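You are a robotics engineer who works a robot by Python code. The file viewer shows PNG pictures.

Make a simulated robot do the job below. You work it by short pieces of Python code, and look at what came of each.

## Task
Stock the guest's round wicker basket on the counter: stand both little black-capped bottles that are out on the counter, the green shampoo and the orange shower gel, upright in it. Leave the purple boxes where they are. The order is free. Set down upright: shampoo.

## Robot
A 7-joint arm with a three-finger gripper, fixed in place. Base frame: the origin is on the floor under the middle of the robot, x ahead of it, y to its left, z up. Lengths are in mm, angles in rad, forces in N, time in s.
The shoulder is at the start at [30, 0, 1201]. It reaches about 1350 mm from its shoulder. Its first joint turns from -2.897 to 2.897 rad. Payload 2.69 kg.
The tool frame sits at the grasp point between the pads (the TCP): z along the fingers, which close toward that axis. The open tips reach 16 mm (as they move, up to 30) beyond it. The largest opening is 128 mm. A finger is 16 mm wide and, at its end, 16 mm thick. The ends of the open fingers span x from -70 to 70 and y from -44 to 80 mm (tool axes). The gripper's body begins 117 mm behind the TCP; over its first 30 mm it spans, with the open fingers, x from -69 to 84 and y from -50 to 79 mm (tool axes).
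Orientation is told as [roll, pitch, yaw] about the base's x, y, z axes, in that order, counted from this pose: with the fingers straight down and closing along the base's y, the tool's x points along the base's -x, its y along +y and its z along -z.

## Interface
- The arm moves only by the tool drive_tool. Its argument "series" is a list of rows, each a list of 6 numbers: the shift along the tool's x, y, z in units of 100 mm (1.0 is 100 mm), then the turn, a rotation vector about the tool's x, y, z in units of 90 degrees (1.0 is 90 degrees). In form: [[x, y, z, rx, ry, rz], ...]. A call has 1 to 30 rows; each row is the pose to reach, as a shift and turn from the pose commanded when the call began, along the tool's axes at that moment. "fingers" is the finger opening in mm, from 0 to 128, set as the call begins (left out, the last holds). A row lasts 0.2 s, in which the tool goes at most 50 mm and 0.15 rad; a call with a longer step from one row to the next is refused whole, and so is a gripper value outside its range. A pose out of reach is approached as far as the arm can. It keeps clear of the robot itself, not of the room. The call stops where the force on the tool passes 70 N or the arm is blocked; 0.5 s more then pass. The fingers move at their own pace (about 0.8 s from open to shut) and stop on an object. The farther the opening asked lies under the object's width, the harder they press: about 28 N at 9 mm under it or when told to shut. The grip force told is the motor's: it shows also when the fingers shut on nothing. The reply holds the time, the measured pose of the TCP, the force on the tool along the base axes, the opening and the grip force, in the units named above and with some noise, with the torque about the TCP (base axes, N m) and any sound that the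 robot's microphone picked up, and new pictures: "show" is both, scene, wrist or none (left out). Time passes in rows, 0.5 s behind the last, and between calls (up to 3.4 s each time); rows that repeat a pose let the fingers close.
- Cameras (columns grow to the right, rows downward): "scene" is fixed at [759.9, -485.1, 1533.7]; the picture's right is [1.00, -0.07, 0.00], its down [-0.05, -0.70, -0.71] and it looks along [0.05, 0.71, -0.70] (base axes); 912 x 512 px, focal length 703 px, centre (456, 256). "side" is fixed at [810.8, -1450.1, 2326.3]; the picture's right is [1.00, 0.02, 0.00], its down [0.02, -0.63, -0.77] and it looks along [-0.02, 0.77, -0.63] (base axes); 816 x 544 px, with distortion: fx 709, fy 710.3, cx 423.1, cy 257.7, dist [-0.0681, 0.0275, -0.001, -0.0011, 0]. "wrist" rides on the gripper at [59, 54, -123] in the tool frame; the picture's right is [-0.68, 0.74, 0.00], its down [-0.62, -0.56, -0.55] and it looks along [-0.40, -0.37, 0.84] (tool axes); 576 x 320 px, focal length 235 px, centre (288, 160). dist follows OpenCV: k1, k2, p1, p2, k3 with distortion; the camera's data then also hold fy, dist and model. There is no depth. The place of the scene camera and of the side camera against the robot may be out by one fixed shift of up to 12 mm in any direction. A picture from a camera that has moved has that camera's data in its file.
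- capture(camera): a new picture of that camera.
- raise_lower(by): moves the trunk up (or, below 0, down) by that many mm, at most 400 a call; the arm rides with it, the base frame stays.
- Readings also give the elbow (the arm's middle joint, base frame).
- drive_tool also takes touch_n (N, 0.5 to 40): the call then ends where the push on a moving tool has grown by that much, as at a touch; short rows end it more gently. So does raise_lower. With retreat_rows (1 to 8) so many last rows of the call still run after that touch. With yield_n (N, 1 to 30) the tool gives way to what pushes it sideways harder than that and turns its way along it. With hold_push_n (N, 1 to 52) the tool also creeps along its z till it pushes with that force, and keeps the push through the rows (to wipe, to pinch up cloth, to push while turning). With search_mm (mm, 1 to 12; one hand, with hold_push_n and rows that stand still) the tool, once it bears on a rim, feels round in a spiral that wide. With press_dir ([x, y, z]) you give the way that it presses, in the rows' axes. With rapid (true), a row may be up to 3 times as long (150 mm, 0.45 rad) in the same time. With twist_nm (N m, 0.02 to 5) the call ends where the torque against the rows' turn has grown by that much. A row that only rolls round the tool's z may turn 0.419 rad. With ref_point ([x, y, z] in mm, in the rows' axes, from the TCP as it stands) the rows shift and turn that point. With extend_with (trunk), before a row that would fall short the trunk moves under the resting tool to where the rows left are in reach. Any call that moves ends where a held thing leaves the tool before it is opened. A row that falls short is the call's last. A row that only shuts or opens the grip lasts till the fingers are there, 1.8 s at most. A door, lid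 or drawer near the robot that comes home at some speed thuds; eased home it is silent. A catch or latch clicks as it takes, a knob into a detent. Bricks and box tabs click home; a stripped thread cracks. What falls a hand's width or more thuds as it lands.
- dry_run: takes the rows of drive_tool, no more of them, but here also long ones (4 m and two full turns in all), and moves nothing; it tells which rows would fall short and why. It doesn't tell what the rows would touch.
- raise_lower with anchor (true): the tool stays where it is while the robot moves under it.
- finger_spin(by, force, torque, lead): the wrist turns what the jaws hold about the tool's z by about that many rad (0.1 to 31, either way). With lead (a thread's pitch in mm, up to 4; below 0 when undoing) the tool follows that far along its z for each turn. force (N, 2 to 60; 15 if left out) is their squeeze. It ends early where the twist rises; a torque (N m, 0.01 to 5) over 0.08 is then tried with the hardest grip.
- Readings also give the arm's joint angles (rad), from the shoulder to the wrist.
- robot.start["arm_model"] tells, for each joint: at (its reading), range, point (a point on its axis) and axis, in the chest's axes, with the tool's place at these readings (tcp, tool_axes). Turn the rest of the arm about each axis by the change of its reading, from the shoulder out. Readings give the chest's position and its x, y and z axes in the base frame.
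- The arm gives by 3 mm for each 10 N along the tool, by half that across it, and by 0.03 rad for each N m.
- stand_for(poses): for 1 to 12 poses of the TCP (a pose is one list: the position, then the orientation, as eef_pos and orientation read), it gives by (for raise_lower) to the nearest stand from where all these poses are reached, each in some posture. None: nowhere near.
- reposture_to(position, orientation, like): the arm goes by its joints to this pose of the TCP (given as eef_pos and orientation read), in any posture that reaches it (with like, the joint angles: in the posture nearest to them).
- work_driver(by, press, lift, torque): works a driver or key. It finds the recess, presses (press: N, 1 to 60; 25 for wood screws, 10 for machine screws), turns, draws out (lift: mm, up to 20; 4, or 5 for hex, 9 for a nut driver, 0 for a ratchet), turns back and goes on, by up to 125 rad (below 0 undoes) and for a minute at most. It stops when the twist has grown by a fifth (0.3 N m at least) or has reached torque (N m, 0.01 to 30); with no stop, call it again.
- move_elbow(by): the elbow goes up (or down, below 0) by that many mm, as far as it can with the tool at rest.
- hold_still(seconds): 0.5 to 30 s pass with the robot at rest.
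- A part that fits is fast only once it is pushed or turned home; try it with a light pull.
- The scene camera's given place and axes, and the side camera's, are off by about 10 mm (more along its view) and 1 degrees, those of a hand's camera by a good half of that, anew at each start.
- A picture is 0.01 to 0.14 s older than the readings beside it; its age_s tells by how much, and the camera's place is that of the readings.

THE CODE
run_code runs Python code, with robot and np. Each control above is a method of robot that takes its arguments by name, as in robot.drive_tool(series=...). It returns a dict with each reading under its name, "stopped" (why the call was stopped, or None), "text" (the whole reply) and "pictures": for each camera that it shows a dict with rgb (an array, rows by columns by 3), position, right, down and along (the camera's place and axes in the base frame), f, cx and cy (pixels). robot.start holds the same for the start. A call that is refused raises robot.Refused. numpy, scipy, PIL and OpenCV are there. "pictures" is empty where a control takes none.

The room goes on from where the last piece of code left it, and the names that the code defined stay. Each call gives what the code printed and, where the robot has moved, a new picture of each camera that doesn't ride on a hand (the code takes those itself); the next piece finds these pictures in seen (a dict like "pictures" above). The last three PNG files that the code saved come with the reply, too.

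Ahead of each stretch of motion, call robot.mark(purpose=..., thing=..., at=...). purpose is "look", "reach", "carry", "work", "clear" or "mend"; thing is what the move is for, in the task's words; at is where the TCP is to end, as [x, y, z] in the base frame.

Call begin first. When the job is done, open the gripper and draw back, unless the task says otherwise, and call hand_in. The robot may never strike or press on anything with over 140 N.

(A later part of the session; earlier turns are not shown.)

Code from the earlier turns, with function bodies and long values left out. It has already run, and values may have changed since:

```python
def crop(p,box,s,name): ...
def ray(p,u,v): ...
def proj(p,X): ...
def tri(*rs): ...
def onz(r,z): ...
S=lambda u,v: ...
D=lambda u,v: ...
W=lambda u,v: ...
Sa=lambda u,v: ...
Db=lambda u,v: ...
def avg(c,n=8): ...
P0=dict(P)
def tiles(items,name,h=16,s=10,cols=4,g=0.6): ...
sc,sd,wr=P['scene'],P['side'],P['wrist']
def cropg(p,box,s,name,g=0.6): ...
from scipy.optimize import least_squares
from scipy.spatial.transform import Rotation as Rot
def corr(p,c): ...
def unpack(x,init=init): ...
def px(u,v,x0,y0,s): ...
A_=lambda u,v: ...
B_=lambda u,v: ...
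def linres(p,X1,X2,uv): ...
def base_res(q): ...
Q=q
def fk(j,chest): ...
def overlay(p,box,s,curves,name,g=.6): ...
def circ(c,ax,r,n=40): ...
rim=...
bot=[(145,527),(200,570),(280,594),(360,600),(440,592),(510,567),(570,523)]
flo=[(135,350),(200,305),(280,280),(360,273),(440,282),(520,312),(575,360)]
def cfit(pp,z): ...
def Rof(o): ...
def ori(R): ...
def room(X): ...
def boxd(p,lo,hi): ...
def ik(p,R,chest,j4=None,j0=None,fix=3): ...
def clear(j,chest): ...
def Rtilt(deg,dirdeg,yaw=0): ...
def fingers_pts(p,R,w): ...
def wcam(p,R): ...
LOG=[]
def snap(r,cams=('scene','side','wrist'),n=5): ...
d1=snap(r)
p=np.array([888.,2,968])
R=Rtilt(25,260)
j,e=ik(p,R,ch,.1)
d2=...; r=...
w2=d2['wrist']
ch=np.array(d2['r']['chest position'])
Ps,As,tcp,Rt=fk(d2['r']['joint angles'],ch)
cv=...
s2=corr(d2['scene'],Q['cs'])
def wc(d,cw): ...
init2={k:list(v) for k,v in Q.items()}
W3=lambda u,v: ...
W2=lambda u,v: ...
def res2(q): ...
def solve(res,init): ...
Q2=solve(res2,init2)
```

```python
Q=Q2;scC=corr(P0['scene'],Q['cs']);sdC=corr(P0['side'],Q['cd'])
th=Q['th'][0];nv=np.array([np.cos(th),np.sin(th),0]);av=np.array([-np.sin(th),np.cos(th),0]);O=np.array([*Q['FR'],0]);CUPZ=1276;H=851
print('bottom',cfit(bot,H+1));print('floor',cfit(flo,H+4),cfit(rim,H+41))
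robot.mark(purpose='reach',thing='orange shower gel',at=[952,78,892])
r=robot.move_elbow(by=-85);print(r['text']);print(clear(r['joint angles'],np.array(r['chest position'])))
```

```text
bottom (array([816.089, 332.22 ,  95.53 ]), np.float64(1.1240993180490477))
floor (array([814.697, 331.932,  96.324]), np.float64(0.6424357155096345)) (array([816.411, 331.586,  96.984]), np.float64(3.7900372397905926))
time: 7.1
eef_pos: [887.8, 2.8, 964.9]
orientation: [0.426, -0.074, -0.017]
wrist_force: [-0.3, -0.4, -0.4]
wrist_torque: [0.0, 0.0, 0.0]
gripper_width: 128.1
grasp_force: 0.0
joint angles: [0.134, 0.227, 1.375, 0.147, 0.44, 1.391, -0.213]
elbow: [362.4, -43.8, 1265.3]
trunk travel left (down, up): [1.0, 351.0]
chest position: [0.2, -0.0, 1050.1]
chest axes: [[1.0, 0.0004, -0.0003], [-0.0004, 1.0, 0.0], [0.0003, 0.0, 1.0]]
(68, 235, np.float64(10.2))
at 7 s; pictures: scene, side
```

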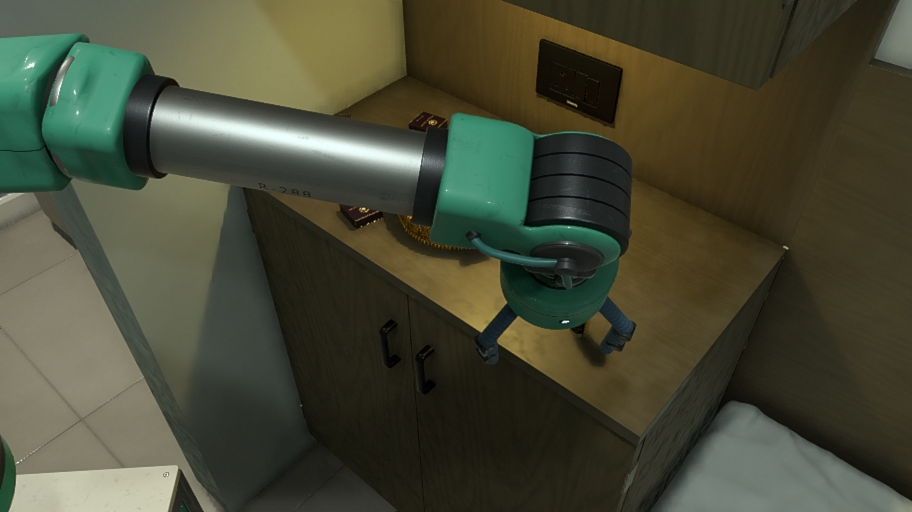

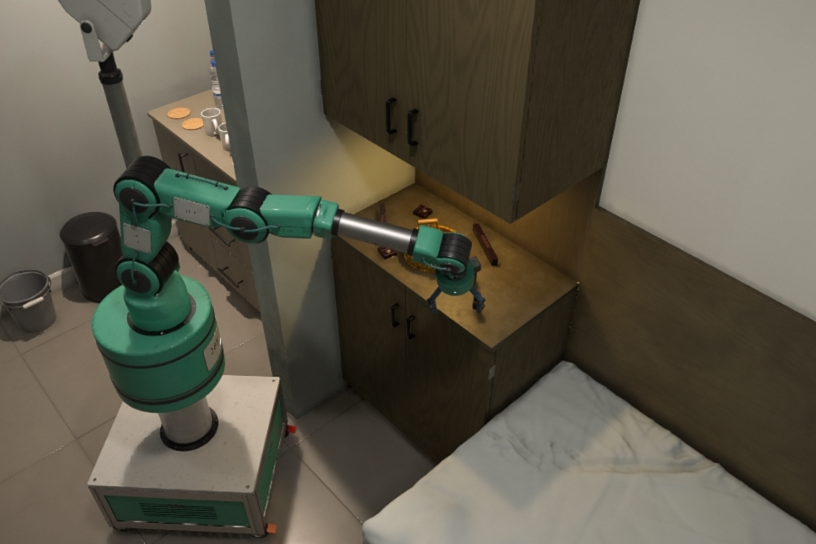

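```python
from scipy.interpolate import PchipInterpolator
ch=np.array(r['chest position']);JN=np.array(r['joint angles'])
def key(p,t=0,d=260,yaw=0): return np.array([*p,t*np.cos(np.radians(d)),t*np.sin(np.radians(d)),yaw],float)
def kpose(k): return k[:3].copy(),Rtilt(np.hypot(k[3],k[4]),np.degrees(np.arctan2(k[4],k[3])),k[5])
def path(ks,n,ease=.6):
    ks=np.array(ks);dl=np.linalg.norm(np.diff(ks,axis=0)*[1,1,1,3.5,3.5,2],axis=1);s=np.r_[0,np.cumsum(dl)];s/=s[-1]
    u=np.arange(1,n+1)/n;u=(1-ease)*u+ease*(3*u**2-2*u**3)
    return [kpose(k) for k in PchipInterpolator(s,ks)(u)]
def rows(poses,cmd):
    p0,Rr=cmd;return [[*(Rr.T@(p-p0)/100),*(Rot.from_matrix(Rr.T@R).as_rotvec()/(np.pi/2))] for p,R in poses]
def cyld(X,c,rad,z0,z1):
    a=np.linalg.norm(X[:2]-c)-rad;b=max(z0-X[2],X[2]-z1);return np.hypot(max(a,0),max(b,0))+min(max(a,b),0)
BC=np.array([815.5,332])
HN=[onz(ray(scC,*A_(*u)),H+66) for u in[(385,488),(560,442)]];HF=[onz(ray(scC,*A_(*u)),H+66) for u in[(210,173),(372,147)]]
print(HN,HF,np.mean(HN+HF,0))
def segd(X,a,b):
    t=np.clip((X-a)@(b-a)/((b-a)@(b-a)),0,1);return np.linalg.norm(X-a-t*(b-a))
def baskd(X):
    a=abs(np.linalg.norm(X[:2]-BC)-97)-7;b=X[2]-(H+47);d=np.hypot(max(a,0),max(b,0))+min(max(a,b),0)
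    return min(d,segd(X,*HN)-8,segd(X,*HF)-8)
def check(poses,w,bottles,held=None):
    j=JN;ws=np.broadcast_to(w,len(poses))
    for (p,R),w in zip(poses,ws):
        j,e=ik(p,R,ch,.15,j);j2,e2=ik(p,R,ch,.65,j)
        F=fingers_pts(p,R,w)
        if held: F+=[(p+R@[0,0,held-k],13) for k in(8,20)]
        print(p.round(),'tilt',round(np.degrees(np.arccos(min(1,-R[2,2])))),'j3',j[2].round(2),'cup',clear(j,ch)[:2],clear(j2,ch)[0],'bot',[round(min(cyld(X,np.array(b),12,H,H+64)-r_ for X,r_ in F)) for b in bottles],'bask',round(min(baskd(X)-r_ for X,r_ in F)),'low',round(min(X[2]-r_ for X,r_ in F)-H))
KC=key([888,2,966],25,260)
KO=key([952,78,892])
po=path([KC,key([930,55,942],21),key([949,75,914],11),KO],10)
check(po,[128,110,80]+[70]*7,[Q['o'],Q['g']])
print(robot.dry_run(series=rows(po,kpose(KC)))['text'])
```

```text
[array([819., 223., 917.]), array([880.8, 242.8, 917. ])] [array([765.8, 412.2, 917. ]), array([829.3, 425.3, 917. ])] [823.725 325.825 917.   ]
[895.  11. 964.] tilt 25 j3 1.35 cup (59, 233) 58 bot [77, 129] bask 158 low 78
[904.  23. 960.] tilt 24 j3 1.32 cup (46, 229) 45 bot [61, 114] bask 150 low 72
[915.  37. 954.] tilt 23 j3 1.29 cup (32, 224) 31 bot [39, 101] bask 146 low 64
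[925.  50. 946.] tilt 22 j3 1.25 cup (22, 218) 22 bot [24, 87] bask 138 low 57
[935.  61. 936.] tilt 20 j3 1.21 cup (21, 212) 21 bot [18, 73] bask 130 low 48
[945.  70. 924.] tilt 15 j3 1.16 cup (28, 204) 28 bot [19, 62] bask 125 low 38
[949.  75. 913.] tilt 11 j3 1.12 cup (34, 196) 24 bot [19, 58] bask 122 low 28
[951.  77. 904.] tilt 6 j3 1.1 cup (36, 190) 21 bot [19, 54] bask 120 low 21
[952.  78. 897.] tilt 3 j3 1.08 cup (37, 184) 22 bot [20, 53] bask 120 low 15
[952.  78. 892.] tilt 0 j3 1.07 cup (40, 180) 26 bot [21, 53] bask 119 low 12
every row is in reach
at 7 s; pictures: scene, side
```

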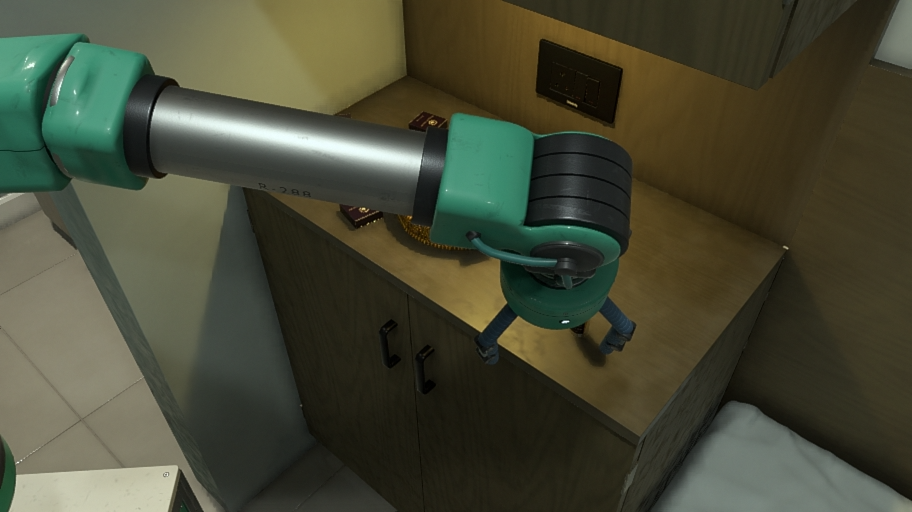

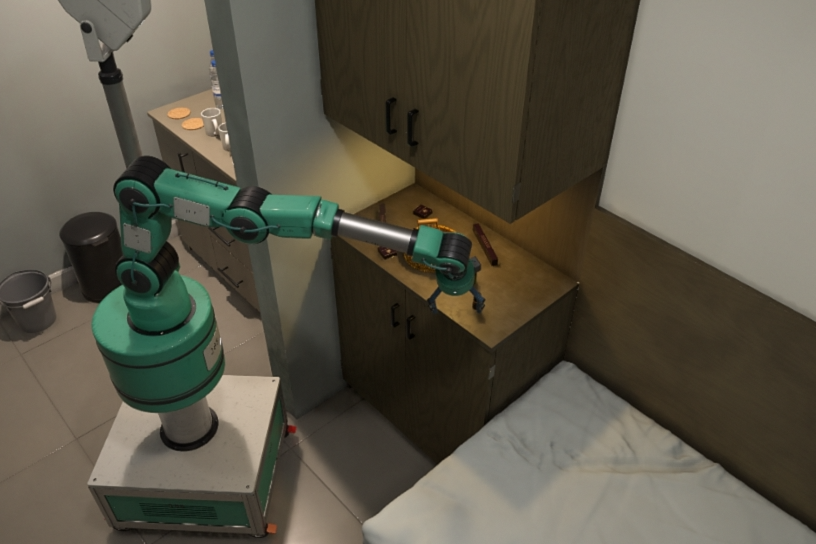

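```python
def go(ks,n,fingers=None,ease=.6,**kw):
    global KC,r,JN,ch
    po=path([KC]+ks,n,ease)
    if fingers is not None: kw['fingers']=fingers
    r=robot.drive_tool(series=rows(po,kpose(KC)),**kw);KC=ks[-1];JN=np.array(r['joint angles']);ch=np.array(r['chest position'])
    print(r['text'],r['stopped'],clear(JN,ch));return r
KO=key([952,78,894])
go([key([928,56,936],22),key([948,75,912],12),KO],10,fingers=66)
d3=snap(r)
w3=wc(d3,Q['cw']);p=np.array(r['eef_pos']);R=Rof(r['orientation'])
cv=[(circ([*Q['o'],H+59],[0,0,1],11),'yellow'),(circ([*Q['o'],H],[0,0,1],12),'yellow'),([p+R@[0,0,-30],p+R@[0,0,43]],'cyan')]+[([X],'red') for X,_ in fingers_pts(p,R,r['gripper_width'])]
overlay(w3,(0,0,576,320),3,cv,'a.png');overlay(corr(d3['scene'],Q['cs']),(500,220,680,380),6,cv,'b.png')
```

```text
time: 10.2
eef_pos: [952.0, 77.2, 896.0]
orientation: [0.003, 0.003, -0.001]
wrist_force: [-0.9, 0.2, 0.6]
wrist_torque: [0.0, 0.03, 0.0]
gripper_width: 65.9
grasp_force: 0.0
joint angles: [-0.082, 0.553, 1.079, 0.117, 0.002, 1.395, 0.086]
elbow: [446.7, 35.6, 1224.3]
joints allow a turn about the tool's z of: [2.793, -2.967]
trunk travel left (down, up): [1.0, 351.0]
chest position: [-0.1, -0.0, 1050.1]
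chest axes: [[1.0, 0.0004, 0.0], [-0.0004, 1.0, 0.0], [0.0, 0.0, 1.0]] None (37, 181, np.float64(10.2))
at 10 s; pictures: scene, side, a.png, b.png
```

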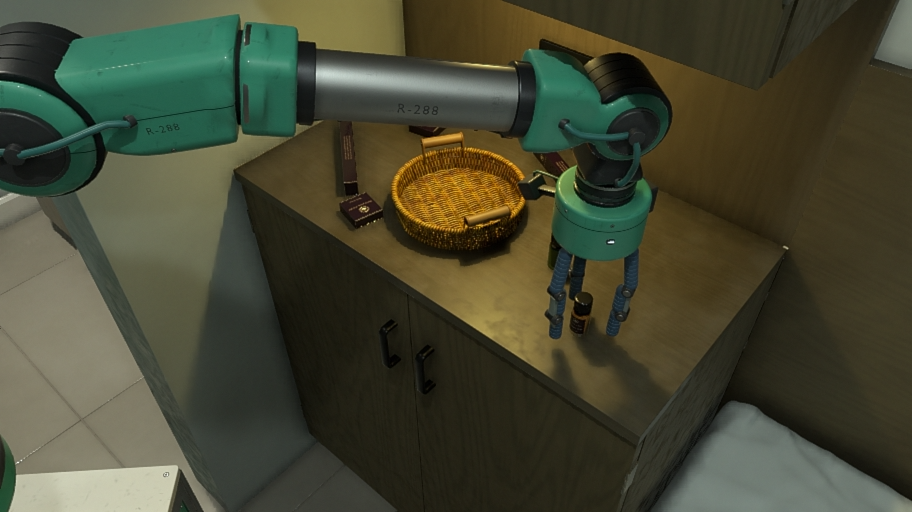

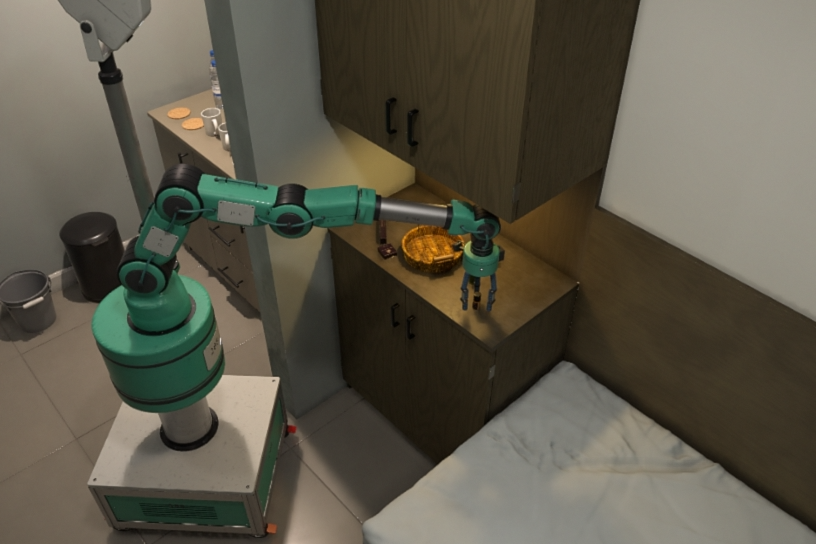

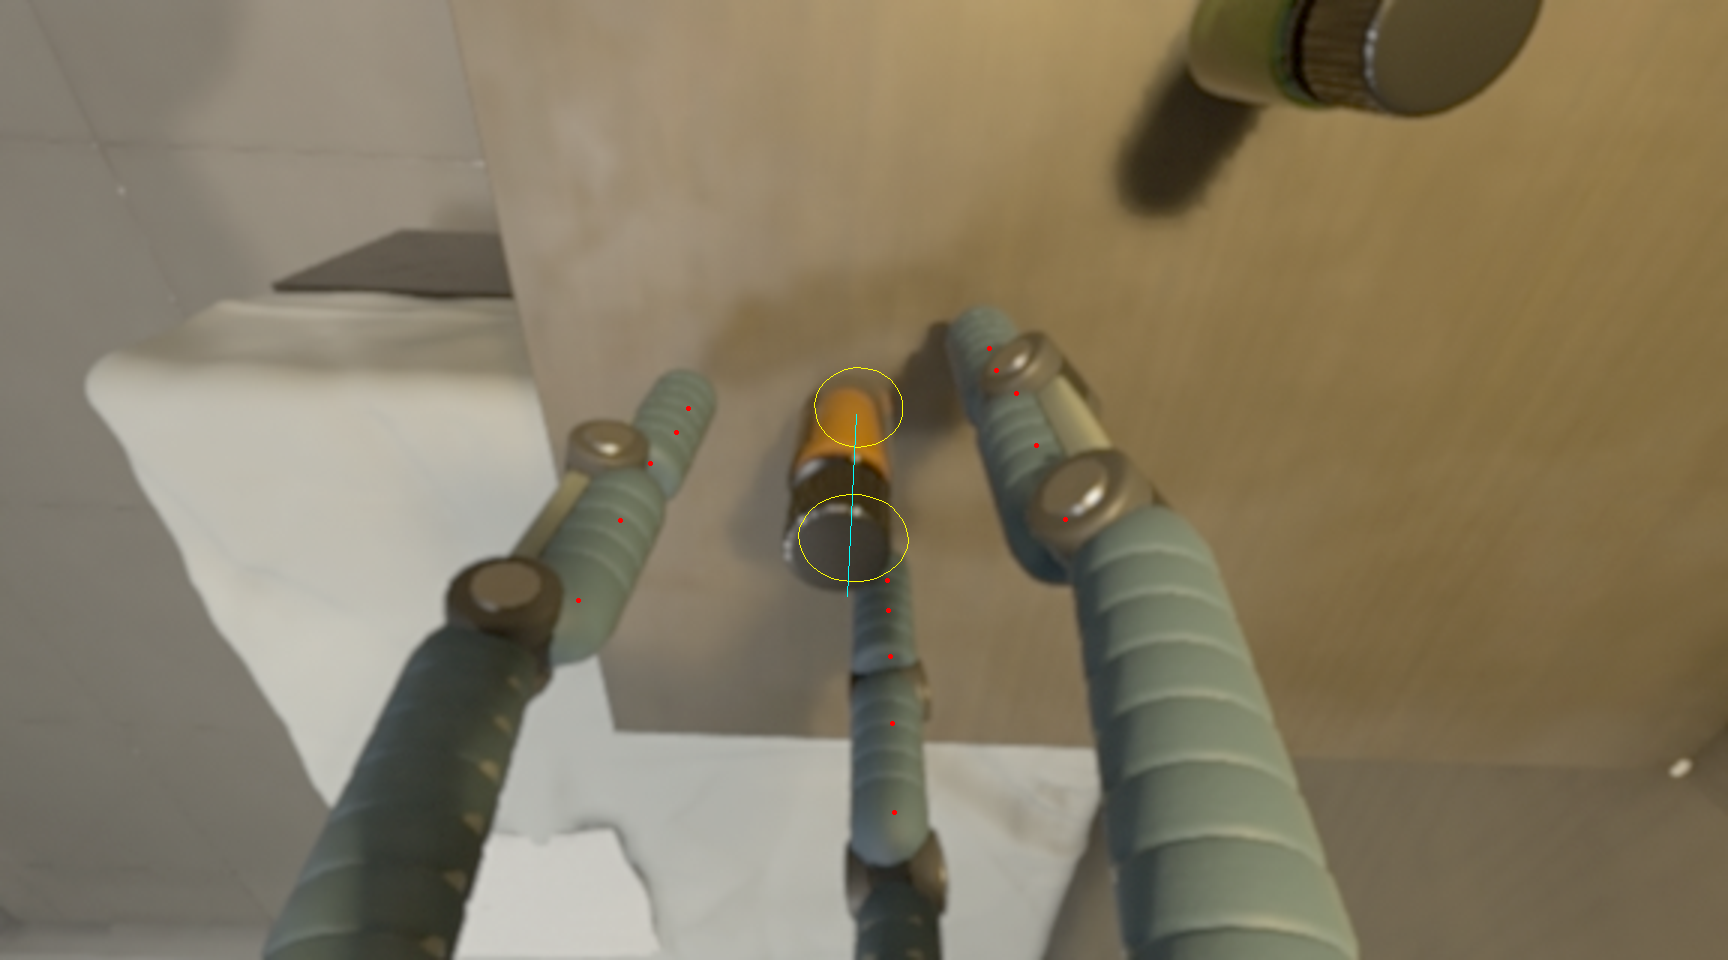

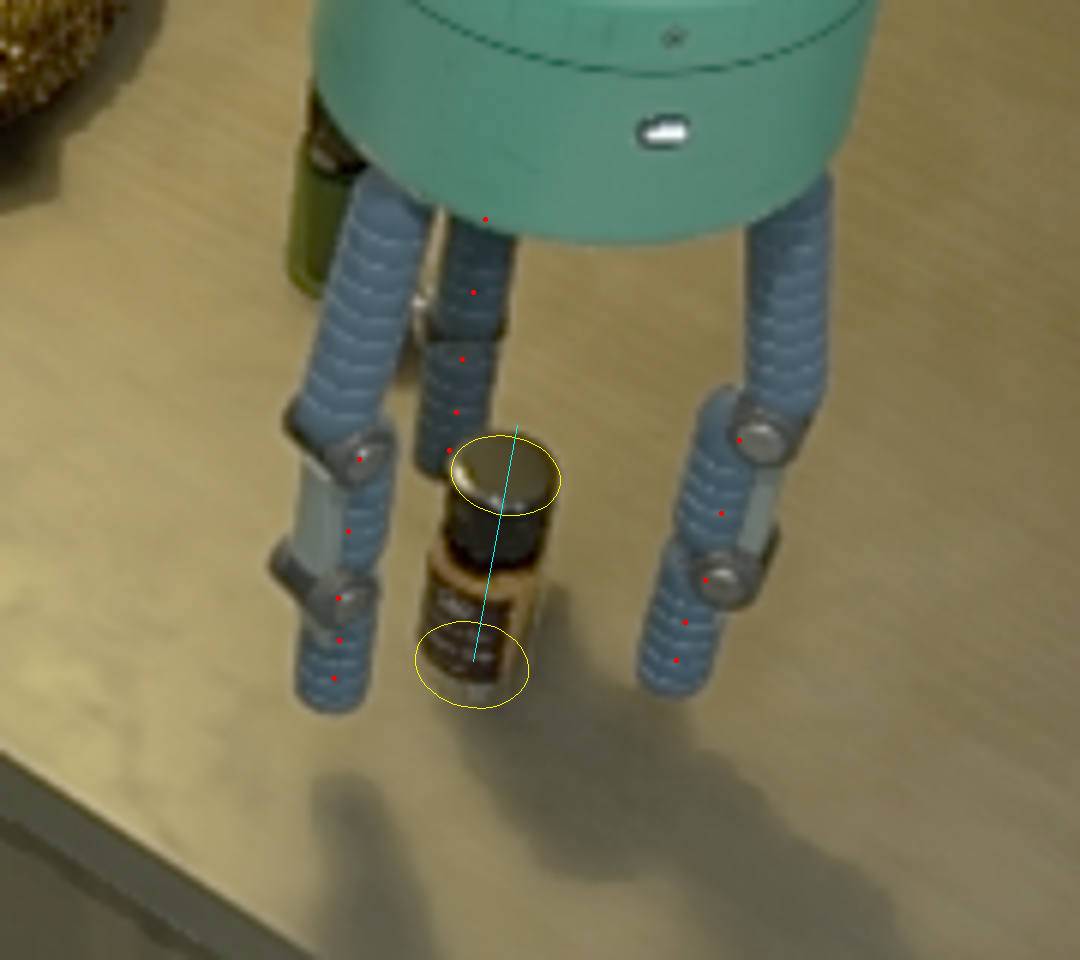

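```python
init3={k:list(v) for k,v in Q.items()};init3.update(e3=[0]*6,tz3=[22],capr=[11])
def res3(q):
    r=res2(q);s=corr(P0['scene'],q['cs']);w=wc(d3,q['cw']+q['e3'])
    r.extend(q['e3'][:3]/.5);r.extend(q['e3'][3:]/.001)
    th=q['th'][0];n=np.array([np.cos(th),np.sin(th),0]);a=np.array([-np.sin(th),np.cos(th),0]);h=q['h'][0];O=np.array([*q['FR'],0])
    Rm=lambda A,N,z:O+A*a+N*n+[0,0,z]
    def ob(p,X,uv,sg=0.7): r.extend((proj(p,X)-np.array(uv))/sg)
    zt=h+q['bh'][0]
    ob(w,[*q['o'],zt],W3(838,547),.4);ob(w,Rm(0,0,h),W3(615,730));ob(w,Rm(0,q['Dp'][0],h),W3(1676,773),2);ob(w,q['bed'],W3(273,288),1);ob(w,[*q['t2'],0],W3(95,145),1)
    r.append(linres(w,Rm(0,0,h),Rm(100,0,h),W3(447,0)))
    for uv in[(1415,116),(1470,100),(1515,62),(1540,10),(1368,50)]:
        o,d=ray(w,*W3(*uv));X=o+d*(zt-.5-o[2])/d[2];r.append((np.linalg.norm(X[:2]-q['g'])-q['capr'][0])/.5)
    r.append((q['capr'][0]-11)/.4)
    p=np.array(d3['r']['eef_pos']);R=Rof(d3['r']['orientation']);tr=41;tz=q['tz3'][0]
    ob(s,p+R@[tr*.866,-tr/2,tz],px(332,680,500,220,6),.7);ob(s,p+R@[-tr*.866,-tr/2,tz],px(673,662,500,220,6),.7)
    ob(w,p+R@[tr*.866,-tr/2,tz],W3(680,404),1);ob(w,p+R@[0,tr,tz],W3(984,342),1);r.append((tz-22)/2)
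    return r
Q3=solve(res3,init3)
```

```text
cs [ 0.347 -7.253  6.825  0.013  0.003 -0.002] [2.042 1.747 2.822 0.002 0.003 0.002]
cd [ 1.668 -3.368 -3.177 -0.009 -0.017  0.003] [5.26  5.027 5.339 0.002 0.003 0.003]
cw [-2.255  8.069  4.432  0.002  0.013  0.005] [0.708 0.705 1.257 0.002 0.003 0.002]
FR [990.489 -80.296] [0.694 0.649]
th [0.786] [0.003]
h [852.883] [1.216]
Wd [751.259] [2.78]
Dp [405.631] [1.461]
cup [   3.367   22.137 1277.423] [1.669 3.977 2.821]
o [951.362  76.434] [0.504 0.484]
g [942.936 196.669] [0.643 0.703]
bh [59.905] [0.665]
hfl [766.547 419.992] [ 1.673 19.129]
hfr [830.579 432.435] [ 2.028 19.307]
hnl [820.659 229.61 ] [ 1.674 15.669]
hnr [882.02  249.097] [ 2.504 15.99 ]
hz [59.331] [13.358]
tipz [1102.056] [1.561]
tipr [71.648] [0.525]
colz [319.233] [9.95]
b1 [1008.63   278.758  877.428] [0.942 1.208 1.547]
b2 [1026.111  283.775  878.022] [2.315 3.834 3.415]
t1 [ 718.419 -273.352] [3.15  2.824]
t2 [ 290.51  -703.917] [4.322 4.297]
bed [ 643.24  -459.575  318.789] [2.801 4.182 6.645]
e0 [-0.242 -0.009 -0.097  0.     0.     0.   ] [0.438 0.436 0.468 0.001 0.001 0.001]
e1 [-0.127 -0.088  0.063 -0.     0.001 -0.   ] [0.484 0.478 0.467 0.001 0.001 0.001]
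e2 [ 0.004 -0.232  0.146 -0.     0.     0.   ] [0.41  0.429 0.437 0.001 0.001 0.001]
e3 [ 0.365  0.33  -0.112  0.    -0.001  0.   ] [0.405 0.416 0.443 0.001 0.001 0.001]
tz3 [21.532] [1.175]
capr [10.839] [0.251]
32.34257133986287 [ 0.3 -0.7 -0.6 -0.3  0.3 -0.7  0.2 -0.3 -0.2 -0.3  0.3 -0.3  0.2  0.1  0.1  0.1  0.   0.2 -0.2 -0.2  0.3 -0.1  0.8 -1.4 -0.4  0.6 -0.  -0.3  1.2
  0.   0.1 -0.3  0.6 -1.4 -1.8  0.3  0.5  0.5 -0.5 -0.8  0.9 -0.3 -0.  -0.1 -0.2  0.1  0.3 -0.1  0.   0.1 -0.   0.4 -0.4 -0.8  0.5 -0.2 -0.2  0.4
  0.3 -0.   0.2 -0.  -0.1 -0.5 -0.  -0.5 -0.7 -0.3 -0.4 -0.5  0.1 -0.2  0.  -0.3  0.1  0.  -0.8  0.8  1.1  0.2 -0.2  0.2 -0.4 -0.4 -0.8 -1.4  0.3
 -0.7  2.3  1.2  0.3  1.9  0.7 -0.5 -0.  -0.2  0.3  0.1  0.1 -0.3 -0.2  0.1 -0.3  0.6 -0.3  0.  -0.5  0.3 -0.3  0.   0.   0.3  0.5  0.9  0.2 -0.5
 -0.2 -1.5  0.5  0.2  0.6  0.8  0.3  0.1 -0.   0.   0.2 -0.9 -1.1 -0.1 -0.6 -0.3  0.4  0.1  0.8  0.5  1.1  0.3 -0.2  0.3 -0.8 -0.4 -0.3 -0.7  0.
  0.8 -0.   0.   0.1 -1.7  0.3 -0.3  0.5  0.3 -1.3  0.2  0.6 -0.5 -0.2  0.6 -0.8  0.7  0.7 -0.2  0.4 -0.8  0.2  0.4 -0.2 -0.7  1.   0.  -0.4 -0.2
  0.2  1.6 -0.7 -0.3  0.1 -0.   0.4 -0.5 -0.4 -0.4 -0.1 -0.   0.3  0.   0.8 -0.2 -0.3  0.5 -0.2]
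at 10 s; pictures: none, as the robot has not moved
```

```python
Q=Q3;scC=corr(P0['scene'],Q['cs']);sdC=corr(P0['side'],Q['cd']);H=853;CUPZ=1277
KC=key([952,77.4,896])
go([key([950.9,76.1,894])],2,fingers=15)
d4=snap(r)
def views(d,box):
    p=np.array(d['r']['eef_pos']);R=Rof(d['r']['orientation']);cv=[([p+R@[0,0,-30],p+R@[0,0,41]],'cyan'),(circ(p+R@[0,0,-19],R[:,2],11),'yellow'),(circ(p+R@[0,0,41],R[:,2],12),'yellow')]
    overlay(wc(d,Q['cw']),(0,0,576,320),3,cv,'a.png');overlay(corr(d['scene'],Q['cs']),box,1000//(box[2]-box[0]),cv,'b.png')
views(d4,(500,220,680,380))
print('bottom',cfit(bot,H+1));print('floor',cfit(flo,H+4),cfit(rim,H+41))
```

```text
time: 12.3
eef_pos: [949.7, 76.0, 894.6]
orientation: [0.003, 0.003, -0.001]
wrist_force: [-1.2, 0.0, -0.6]
wrist_torque: [-0.02, 0.0, 0.01]
gripper_width: 23.0
grasp_force: 21.5
joint angles: [-0.082, 0.545, 1.061, 0.164, 0.002, 1.372, 0.084]
elbow: [444.0, 33.7, 1231.4]
joints allow a turn about the tool's z of: [2.793, -2.967]
trunk travel left (down, up): [2.0, 352.0]
chest position: [0.0, -0.0, 1050.1]
chest axes: [[1.0, 0.0004, -0.0001], [-0.0004, 1.0, 0.0], [0.0001, 0.0, 1.0]] None (39, 181, np.float64(11.4))
bottom (array([816.649, 330.155,  95.271]), np.float64(1.090265454841287))
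floor (array([815.328, 329.668,  96.024]), np.float64(0.6870744625121574)) (array([816.968, 329.279,  96.636]), np.float64(3.7291821175306836))
at 12 s; pictures: scene, side, a.png, b.png
```

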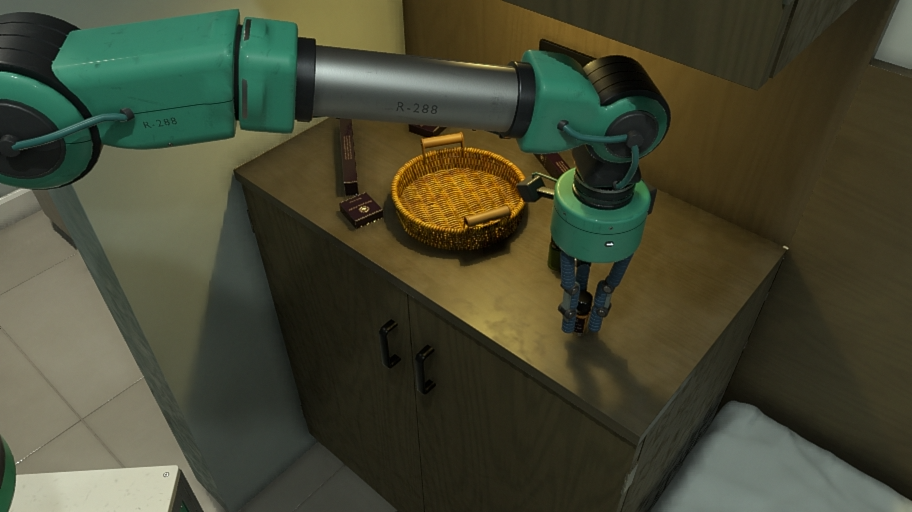

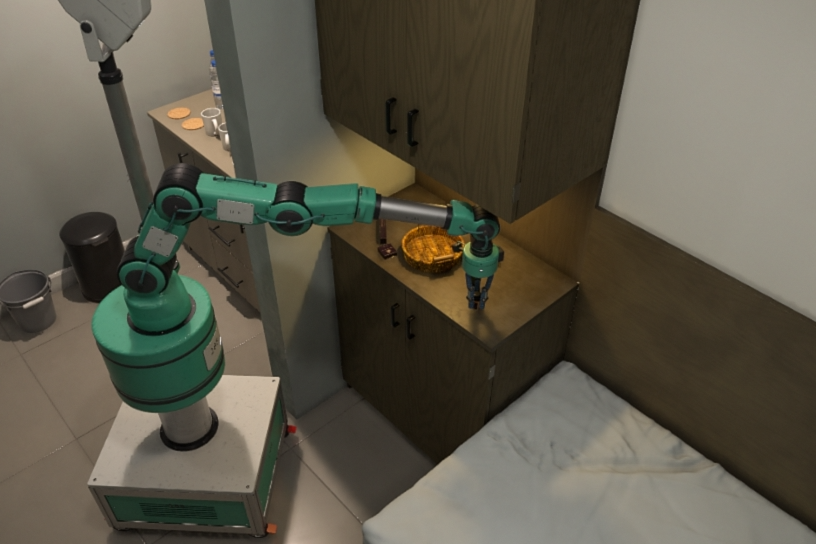

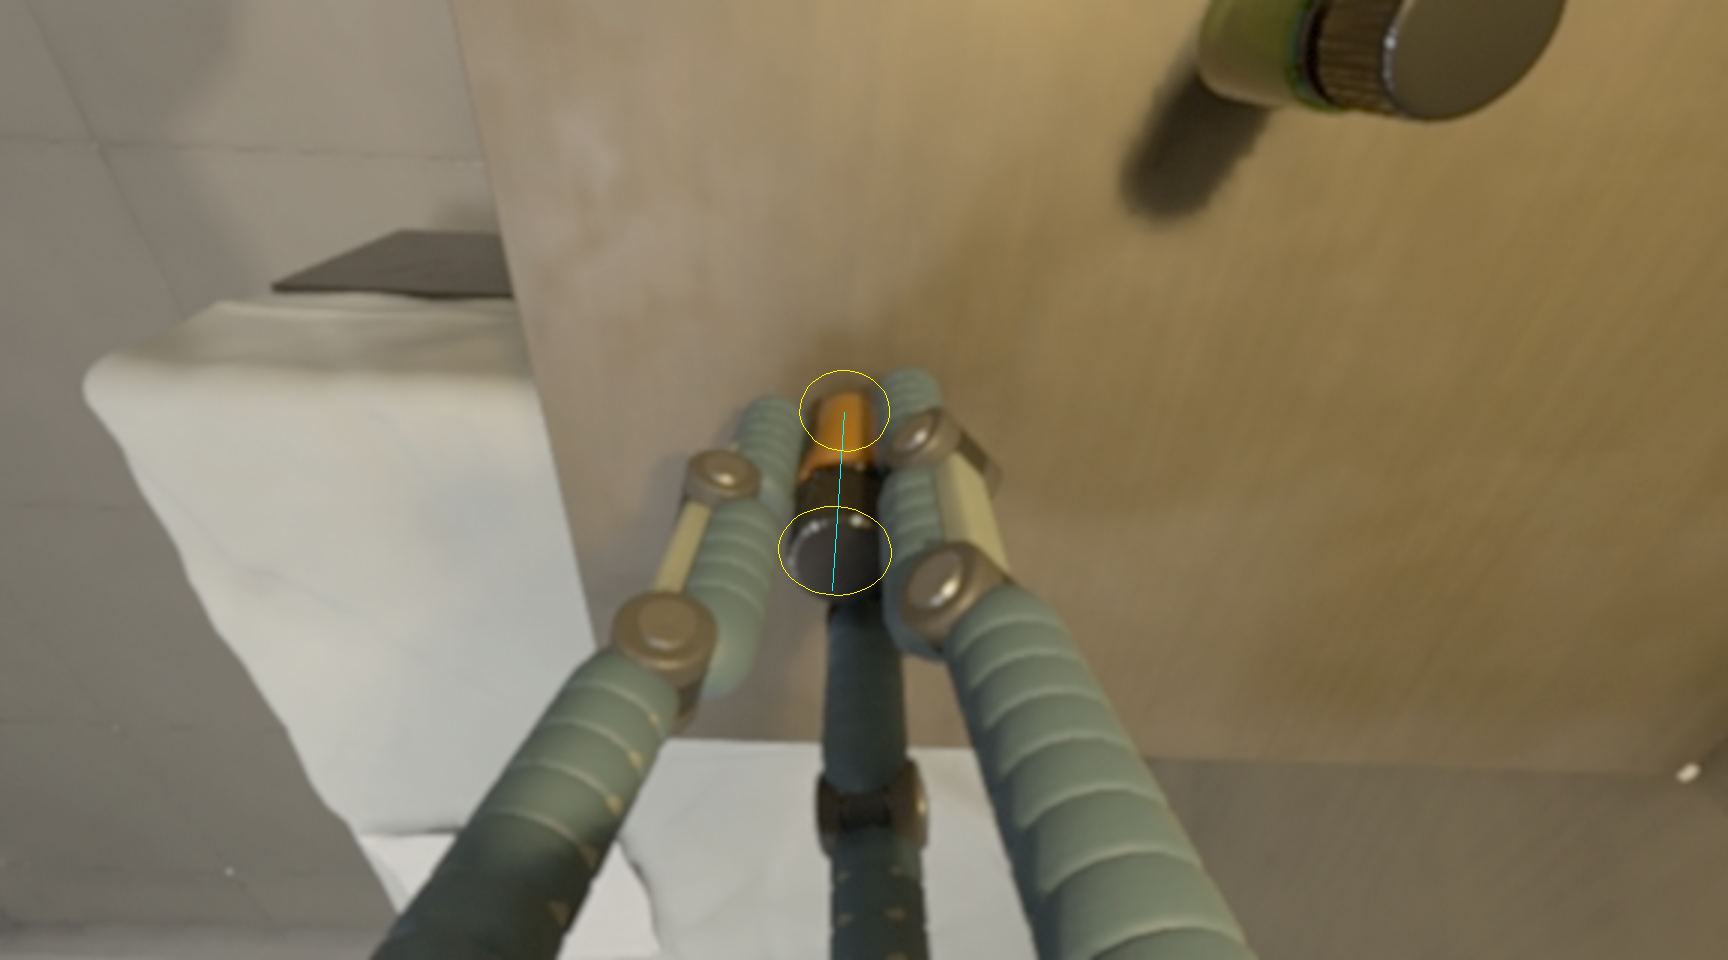

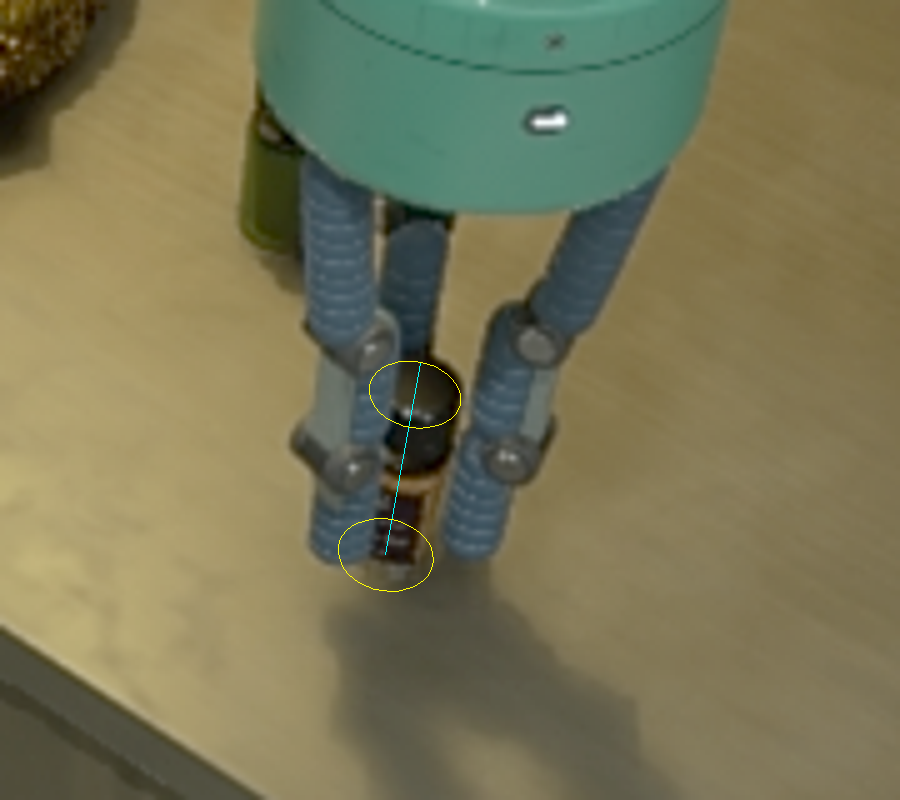

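```python
BC=np.array([816,330.])
HN=[onz(ray(scC,*A_(*u)),H+62) for u in[(385,488),(560,442)]];HF=[onz(ray(scC,*A_(*u)),H+62) for u in[(210,173),(372,147)]];print(HN,HF)
def jac(j):
    Ps,As,t,Rt=fk(j,ch);return np.vstack([np.cross(As,t-Ps).T/1000,As.T]),t,Rt
def sim(poses,j,drift=0):
    j=np.array(j,float);out=[]
    for p,R in poses:
        J,t,Rt=jac(j);nl=np.linalg.svd(J)[2][-1];j=j+nl/nl[3]*drift
        for it in range(6):
            J,t,Rt=jac(j);j=j+np.linalg.pinv(J)@np.r_[(p-t)/1000,Rot.from_matrix(R@Rt.T).as_rotvec()]
        out.append(j.copy())
    return out
pp=path([key([888,2,966],25,260),key([928,56,936],22),key([948,75,912],12),KO],10)
for dr in(0,.01,.02):print(dr,sim(pp,[0.134,0.227,1.375,0.147,0.44,1.391,-0.213],dr)[-1])
B1=np.array([774,342.])
ks=[key([946,78,912],5,265),key([885,135,945],27,270),key([790,235,960],36,280),key([776,305,956],35,285),key([774,335,935],27,290)]
ks2=[key([774,341,916],14,290),key([*B1,905],0)]
po=path([KC]+ks+ks2,18,.3)
check(po,23,[Q['g']],held=41)
for dr in(0,.02):print([(j[3].round(2).item(),clear(j,ch)[0]) for j in sim(po,JN,dr)])
```

```text
[array([819.7, 225.6, 915. ]), array([881.8, 245.4, 915. ])] [array([766.6, 415.3, 915. ]), array([830.4, 428.4, 915. ])]
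0 [-0.084  0.558  1.103  0.078  0.     1.403  0.084]
0.01 [-0.084  0.55   1.056  0.164  0.     1.371  0.084]
0.02 [-0.084  0.547  1.003  0.252  0.     1.34   0.084]
[947.  77. 910.] tilt 4 j3 1.09 cup (29, 186) 14 bot [74] bask 141 low 11
[940.  82. 920.] tilt 9 j3 1.12 cup (26, 191) 15 bot [71] bask 135 low 21
[928.  92. 929.] tilt 14 j3 1.18 cup (25, 195) 20 bot [62] bask 121 low 31
[913. 107. 936.] tilt 20 j3 1.24 cup (22, 198) 22 bot [51] bask 101 low 39
[895. 125. 942.] tilt 25 j3 1.31 cup (22, 199) 23 bot [48] bask 79 low 46
[876. 143. 947.] tilt 28 j3 1.38 cup (24, 199) 24 bot [52] bask 58 low 52
[853. 162. 952.] tilt 31 j3 1.45 cup (26, 198) 26 bot [61] bask 34 low 57
[828. 184. 956.] tilt 33 j3 1.52 cup (28, 193) 28 bot [81] bask 7 low 62
[806. 208. 959.] tilt 35 j3 1.57 cup (29, 185) 29 bot [101] bask 3 low 66
[791. 234. 960.] tilt 36 j3 1.59 cup (27, 176) 28 bot [118] bask 13 low 67
[782. 264. 959.] tilt 36 j3 1.59 cup (27, 164) 28 bot [133] bask 31 low 67
[777. 296. 957.] tilt 35 j3 1.57 cup (28, 151) 28 bot [145] bask 36 low 64
[775. 320. 949.] tilt 33 j3 1.54 cup (29, 138) 18 bot [156] bask 33 low 56
[774. 335. 934.] tilt 27 j3 1.5 cup (26, 121) 11 bot [163] bask 23 low 39
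[774. 340. 923.] tilt 20 j3 1.5 cup (24, 108) 9 bot [167] bask 20 low 26
[774. 341. 914.] tilt 12 j3 1.51 cup (23, 95) 7 bot [171] bask 21 low 16
[774. 342. 909.] tilt 6 j3 1.5 cup (24, 83) 7 bot [175] bask 21 low 10
[774. 342. 905.] tilt 0 j3 1.5 cup (26, 72) 1 bot [178] bask 19 low 6
[(0.17, 28), (0.18, 25), (0.2, 25), (0.22, 22), (0.25, 22), (0.27, 24), (0.3, 26), (0.34, 28), (0.37, 29), (0.38, 27), (0.38, 27), (0.38, 28), (0.37, 27), (0.36, 20), (0.37, 18), (0.37, 16), (0.37, 17), (0.37, 16)]
[(0.19, 27), (0.22, 24), (0.26, 25), (0.31, 22), (0.36, 22), (0.41, 24), (0.47, 26), (0.52, 28), (0.57, 29), (0.61, 28), (0.63, 28), (0.64, 28), (0.65, 18), (0.66, 11), (0.68, 8), (0.71, 5), (0.73, 3), (0.75, -5)]
at 12 s; pictures: none, as the robot has not moved
```

```python
ks=[key([947,78,909],4,280),key([865,128,938],26,290),key([778,205,953],35,300),key([764,275,955],35,300),key([771,328,940],30,298)]
po=path([KC]+ks,13,.5)
check(po,23,[Q['g']],held=41)
for dr in(0,.02):print([(j[3].round(2).item(),clear(j,ch)[0]) for j in sim(po,JN,dr)])
rw=np.array(rows(po,kpose(KC)));dd=np.diff(np.vstack([np.zeros(6),rw]),axis=0);print(np.linalg.norm(dd[:,:3],axis=1)*100,np.linalg.norm(dd[:,3:],axis=1)*1.571)
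print(robot.dry_run(series=rw.tolist())['text'])
```

```text
[948.  78. 908.] tilt 4 j3 1.07 cup (29, 186) 14 bot [74] bask 141 low 9
[938.  83. 917.] tilt 8 j3 1.08 cup (27, 191) 13 bot [70] bask 134 low 18
[921.  93. 925.] tilt 14 j3 1.13 cup (28, 196) 19 bot [64] bask 118 low 27
[896. 108. 931.] tilt 20 j3 1.19 cup (28, 198) 28 bot [60] bask 95 low 35
[868. 126. 937.] tilt 26 j3 1.26 cup (29, 198) 30 bot [70] bask 69 low 41
[839. 145. 943.] tilt 29 j3 1.32 cup (30, 195) 31 bot [84] bask 43 low 48
[807. 169. 949.] tilt 33 j3 1.39 cup (32, 192) 33 bot [102] bask 25 low 55
[783. 195. 952.] tilt 35 j3 1.44 cup (33, 186) 34 bot [121] bask 20 low 59
[771. 226. 954.] tilt 35 j3 1.47 cup (32, 173) 33 bot [130] bask 14 low 61
[765. 260. 955.] tilt 35 j3 1.48 cup (31, 160) 27 bot [140] bask 16 low 62
[764. 289. 954.] tilt 35 j3 1.46 cup (30, 148) 18 bot [148] bask 23 low 60
[767. 311. 947.] tilt 32 j3 1.46 cup (29, 137) 13 bot [154] bask 25 low 53
[771. 328. 940.] tilt 30 j3 1.45 cup (28, 127) 13 bot [159] bask 24 low 45
[(0.17, 28), (0.18, 26), (0.2, 27), (0.23, 28), (0.26, 29), (0.3, 30), (0.34, 32), (0.37, 34), (0.39, 32), (0.39, 31), (0.38, 26), (0.38, 22), (0.37, 22)]
[(0.19, 28), (0.22, 25), (0.26, 26), (0.31, 28), (0.37, 29), (0.43, 30), (0.49, 33), (0.55, 34), (0.58, 33), (0.61, 28), (0.62, 19), (0.63, 14), (0.64, 13)]
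[14.483 13.618 21.996 30.012 33.22  35.454 39.833 36.098 32.874 35.27  28.552 23.662 18.457] [0.063 0.082 0.104 0.11  0.09  0.072 0.072 0.044 0.004 0.    0.008 0.04  0.041]
every row is in reach
at 12 s; pictures: scene, side
```

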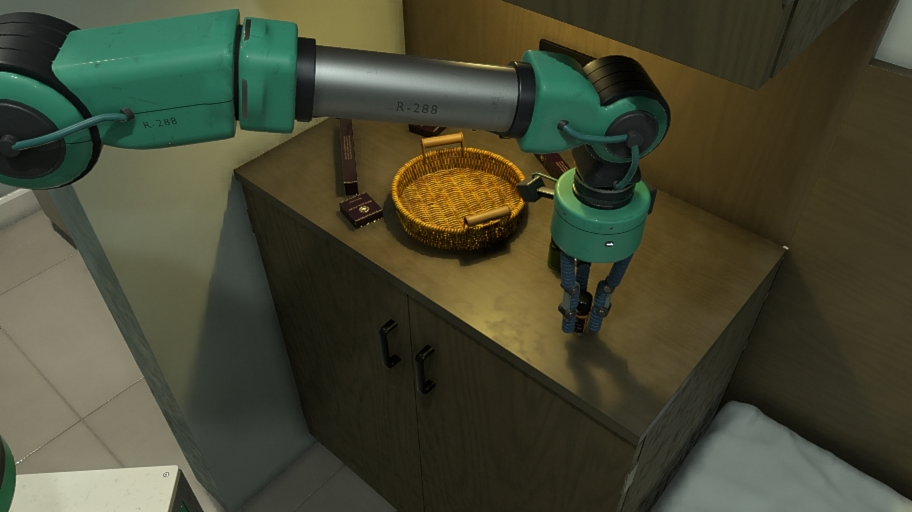

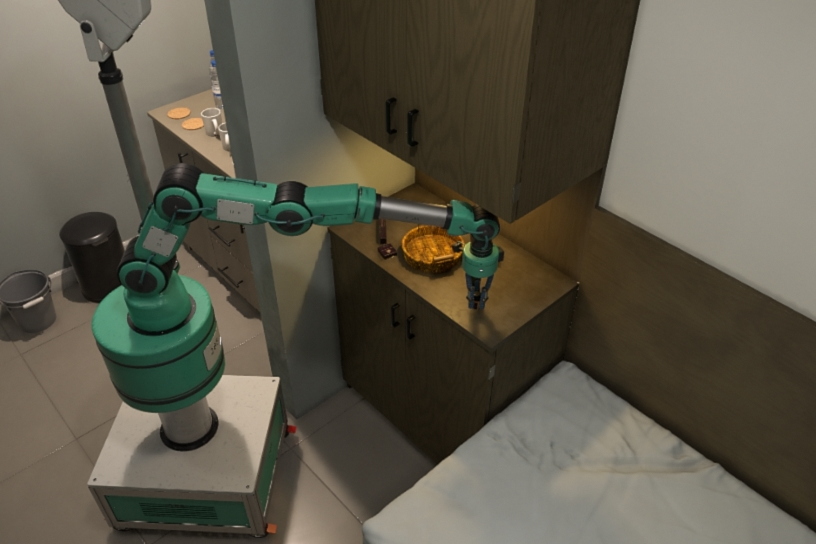

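```python
robot.mark(purpose='carry',thing='orange shower gel',at=[774,342,899])
ks=[key([947,78,909],4,280),key([865,128,939],26,290),key([777,205,958],37,300),key([763,272,959],37,300),key([769,318,944],33,298)]
go(ks,13,ease=.5)
d5=snap(r);p=np.array(r['eef_pos']);R=Rof(r['orientation'])
cv=[([p+R@[0,0,-30],p+R@[0,0,41]],'cyan'),(circ(p+R@[0,0,-19],R[:,2],11),'yellow'),(circ([*BC,H+41],[0,0,1],97),'red'),(circ([*BC,H+4],[0,0,1],94),'blue'),(HN,'cyan'),(HF,'cyan'),(circ([*B1,H+4],[0,0,1],12),'white')]
overlay(wc(d5,Q['cw']),(0,0,576,320),3,cv,'a.png')
```

```text
time: 15.4
eef_pos: [770.6, 317.5, 942.7]
orientation: [0.522, 0.257, 0.069]
wrist_force: [-0.3, 0.7, -0.4]
wrist_torque: [0.03, -0.02, 0.02]
gripper_width: 23.0
grasp_force: 21.5
joint angles: [-0.222, 0.218, 1.227, 0.476, 0.564, 1.415, 0.075]
elbow: [358.4, 73.1, 1310.0]
joints allow a turn about the tool's z of: [2.967, -3.142]
trunk travel left (down, up): [2.0, 352.0]
chest position: [0.0, -0.1, 1050.1]
chest axes: [[1.0, 0.0005, -0.0001], [-0.0005, 1.0, 0.0001], [0.0001, -0.0001, 1.0]] None (24, 137, np.float64(20.1))
at 15 s; pictures: scene, side, a.png
```

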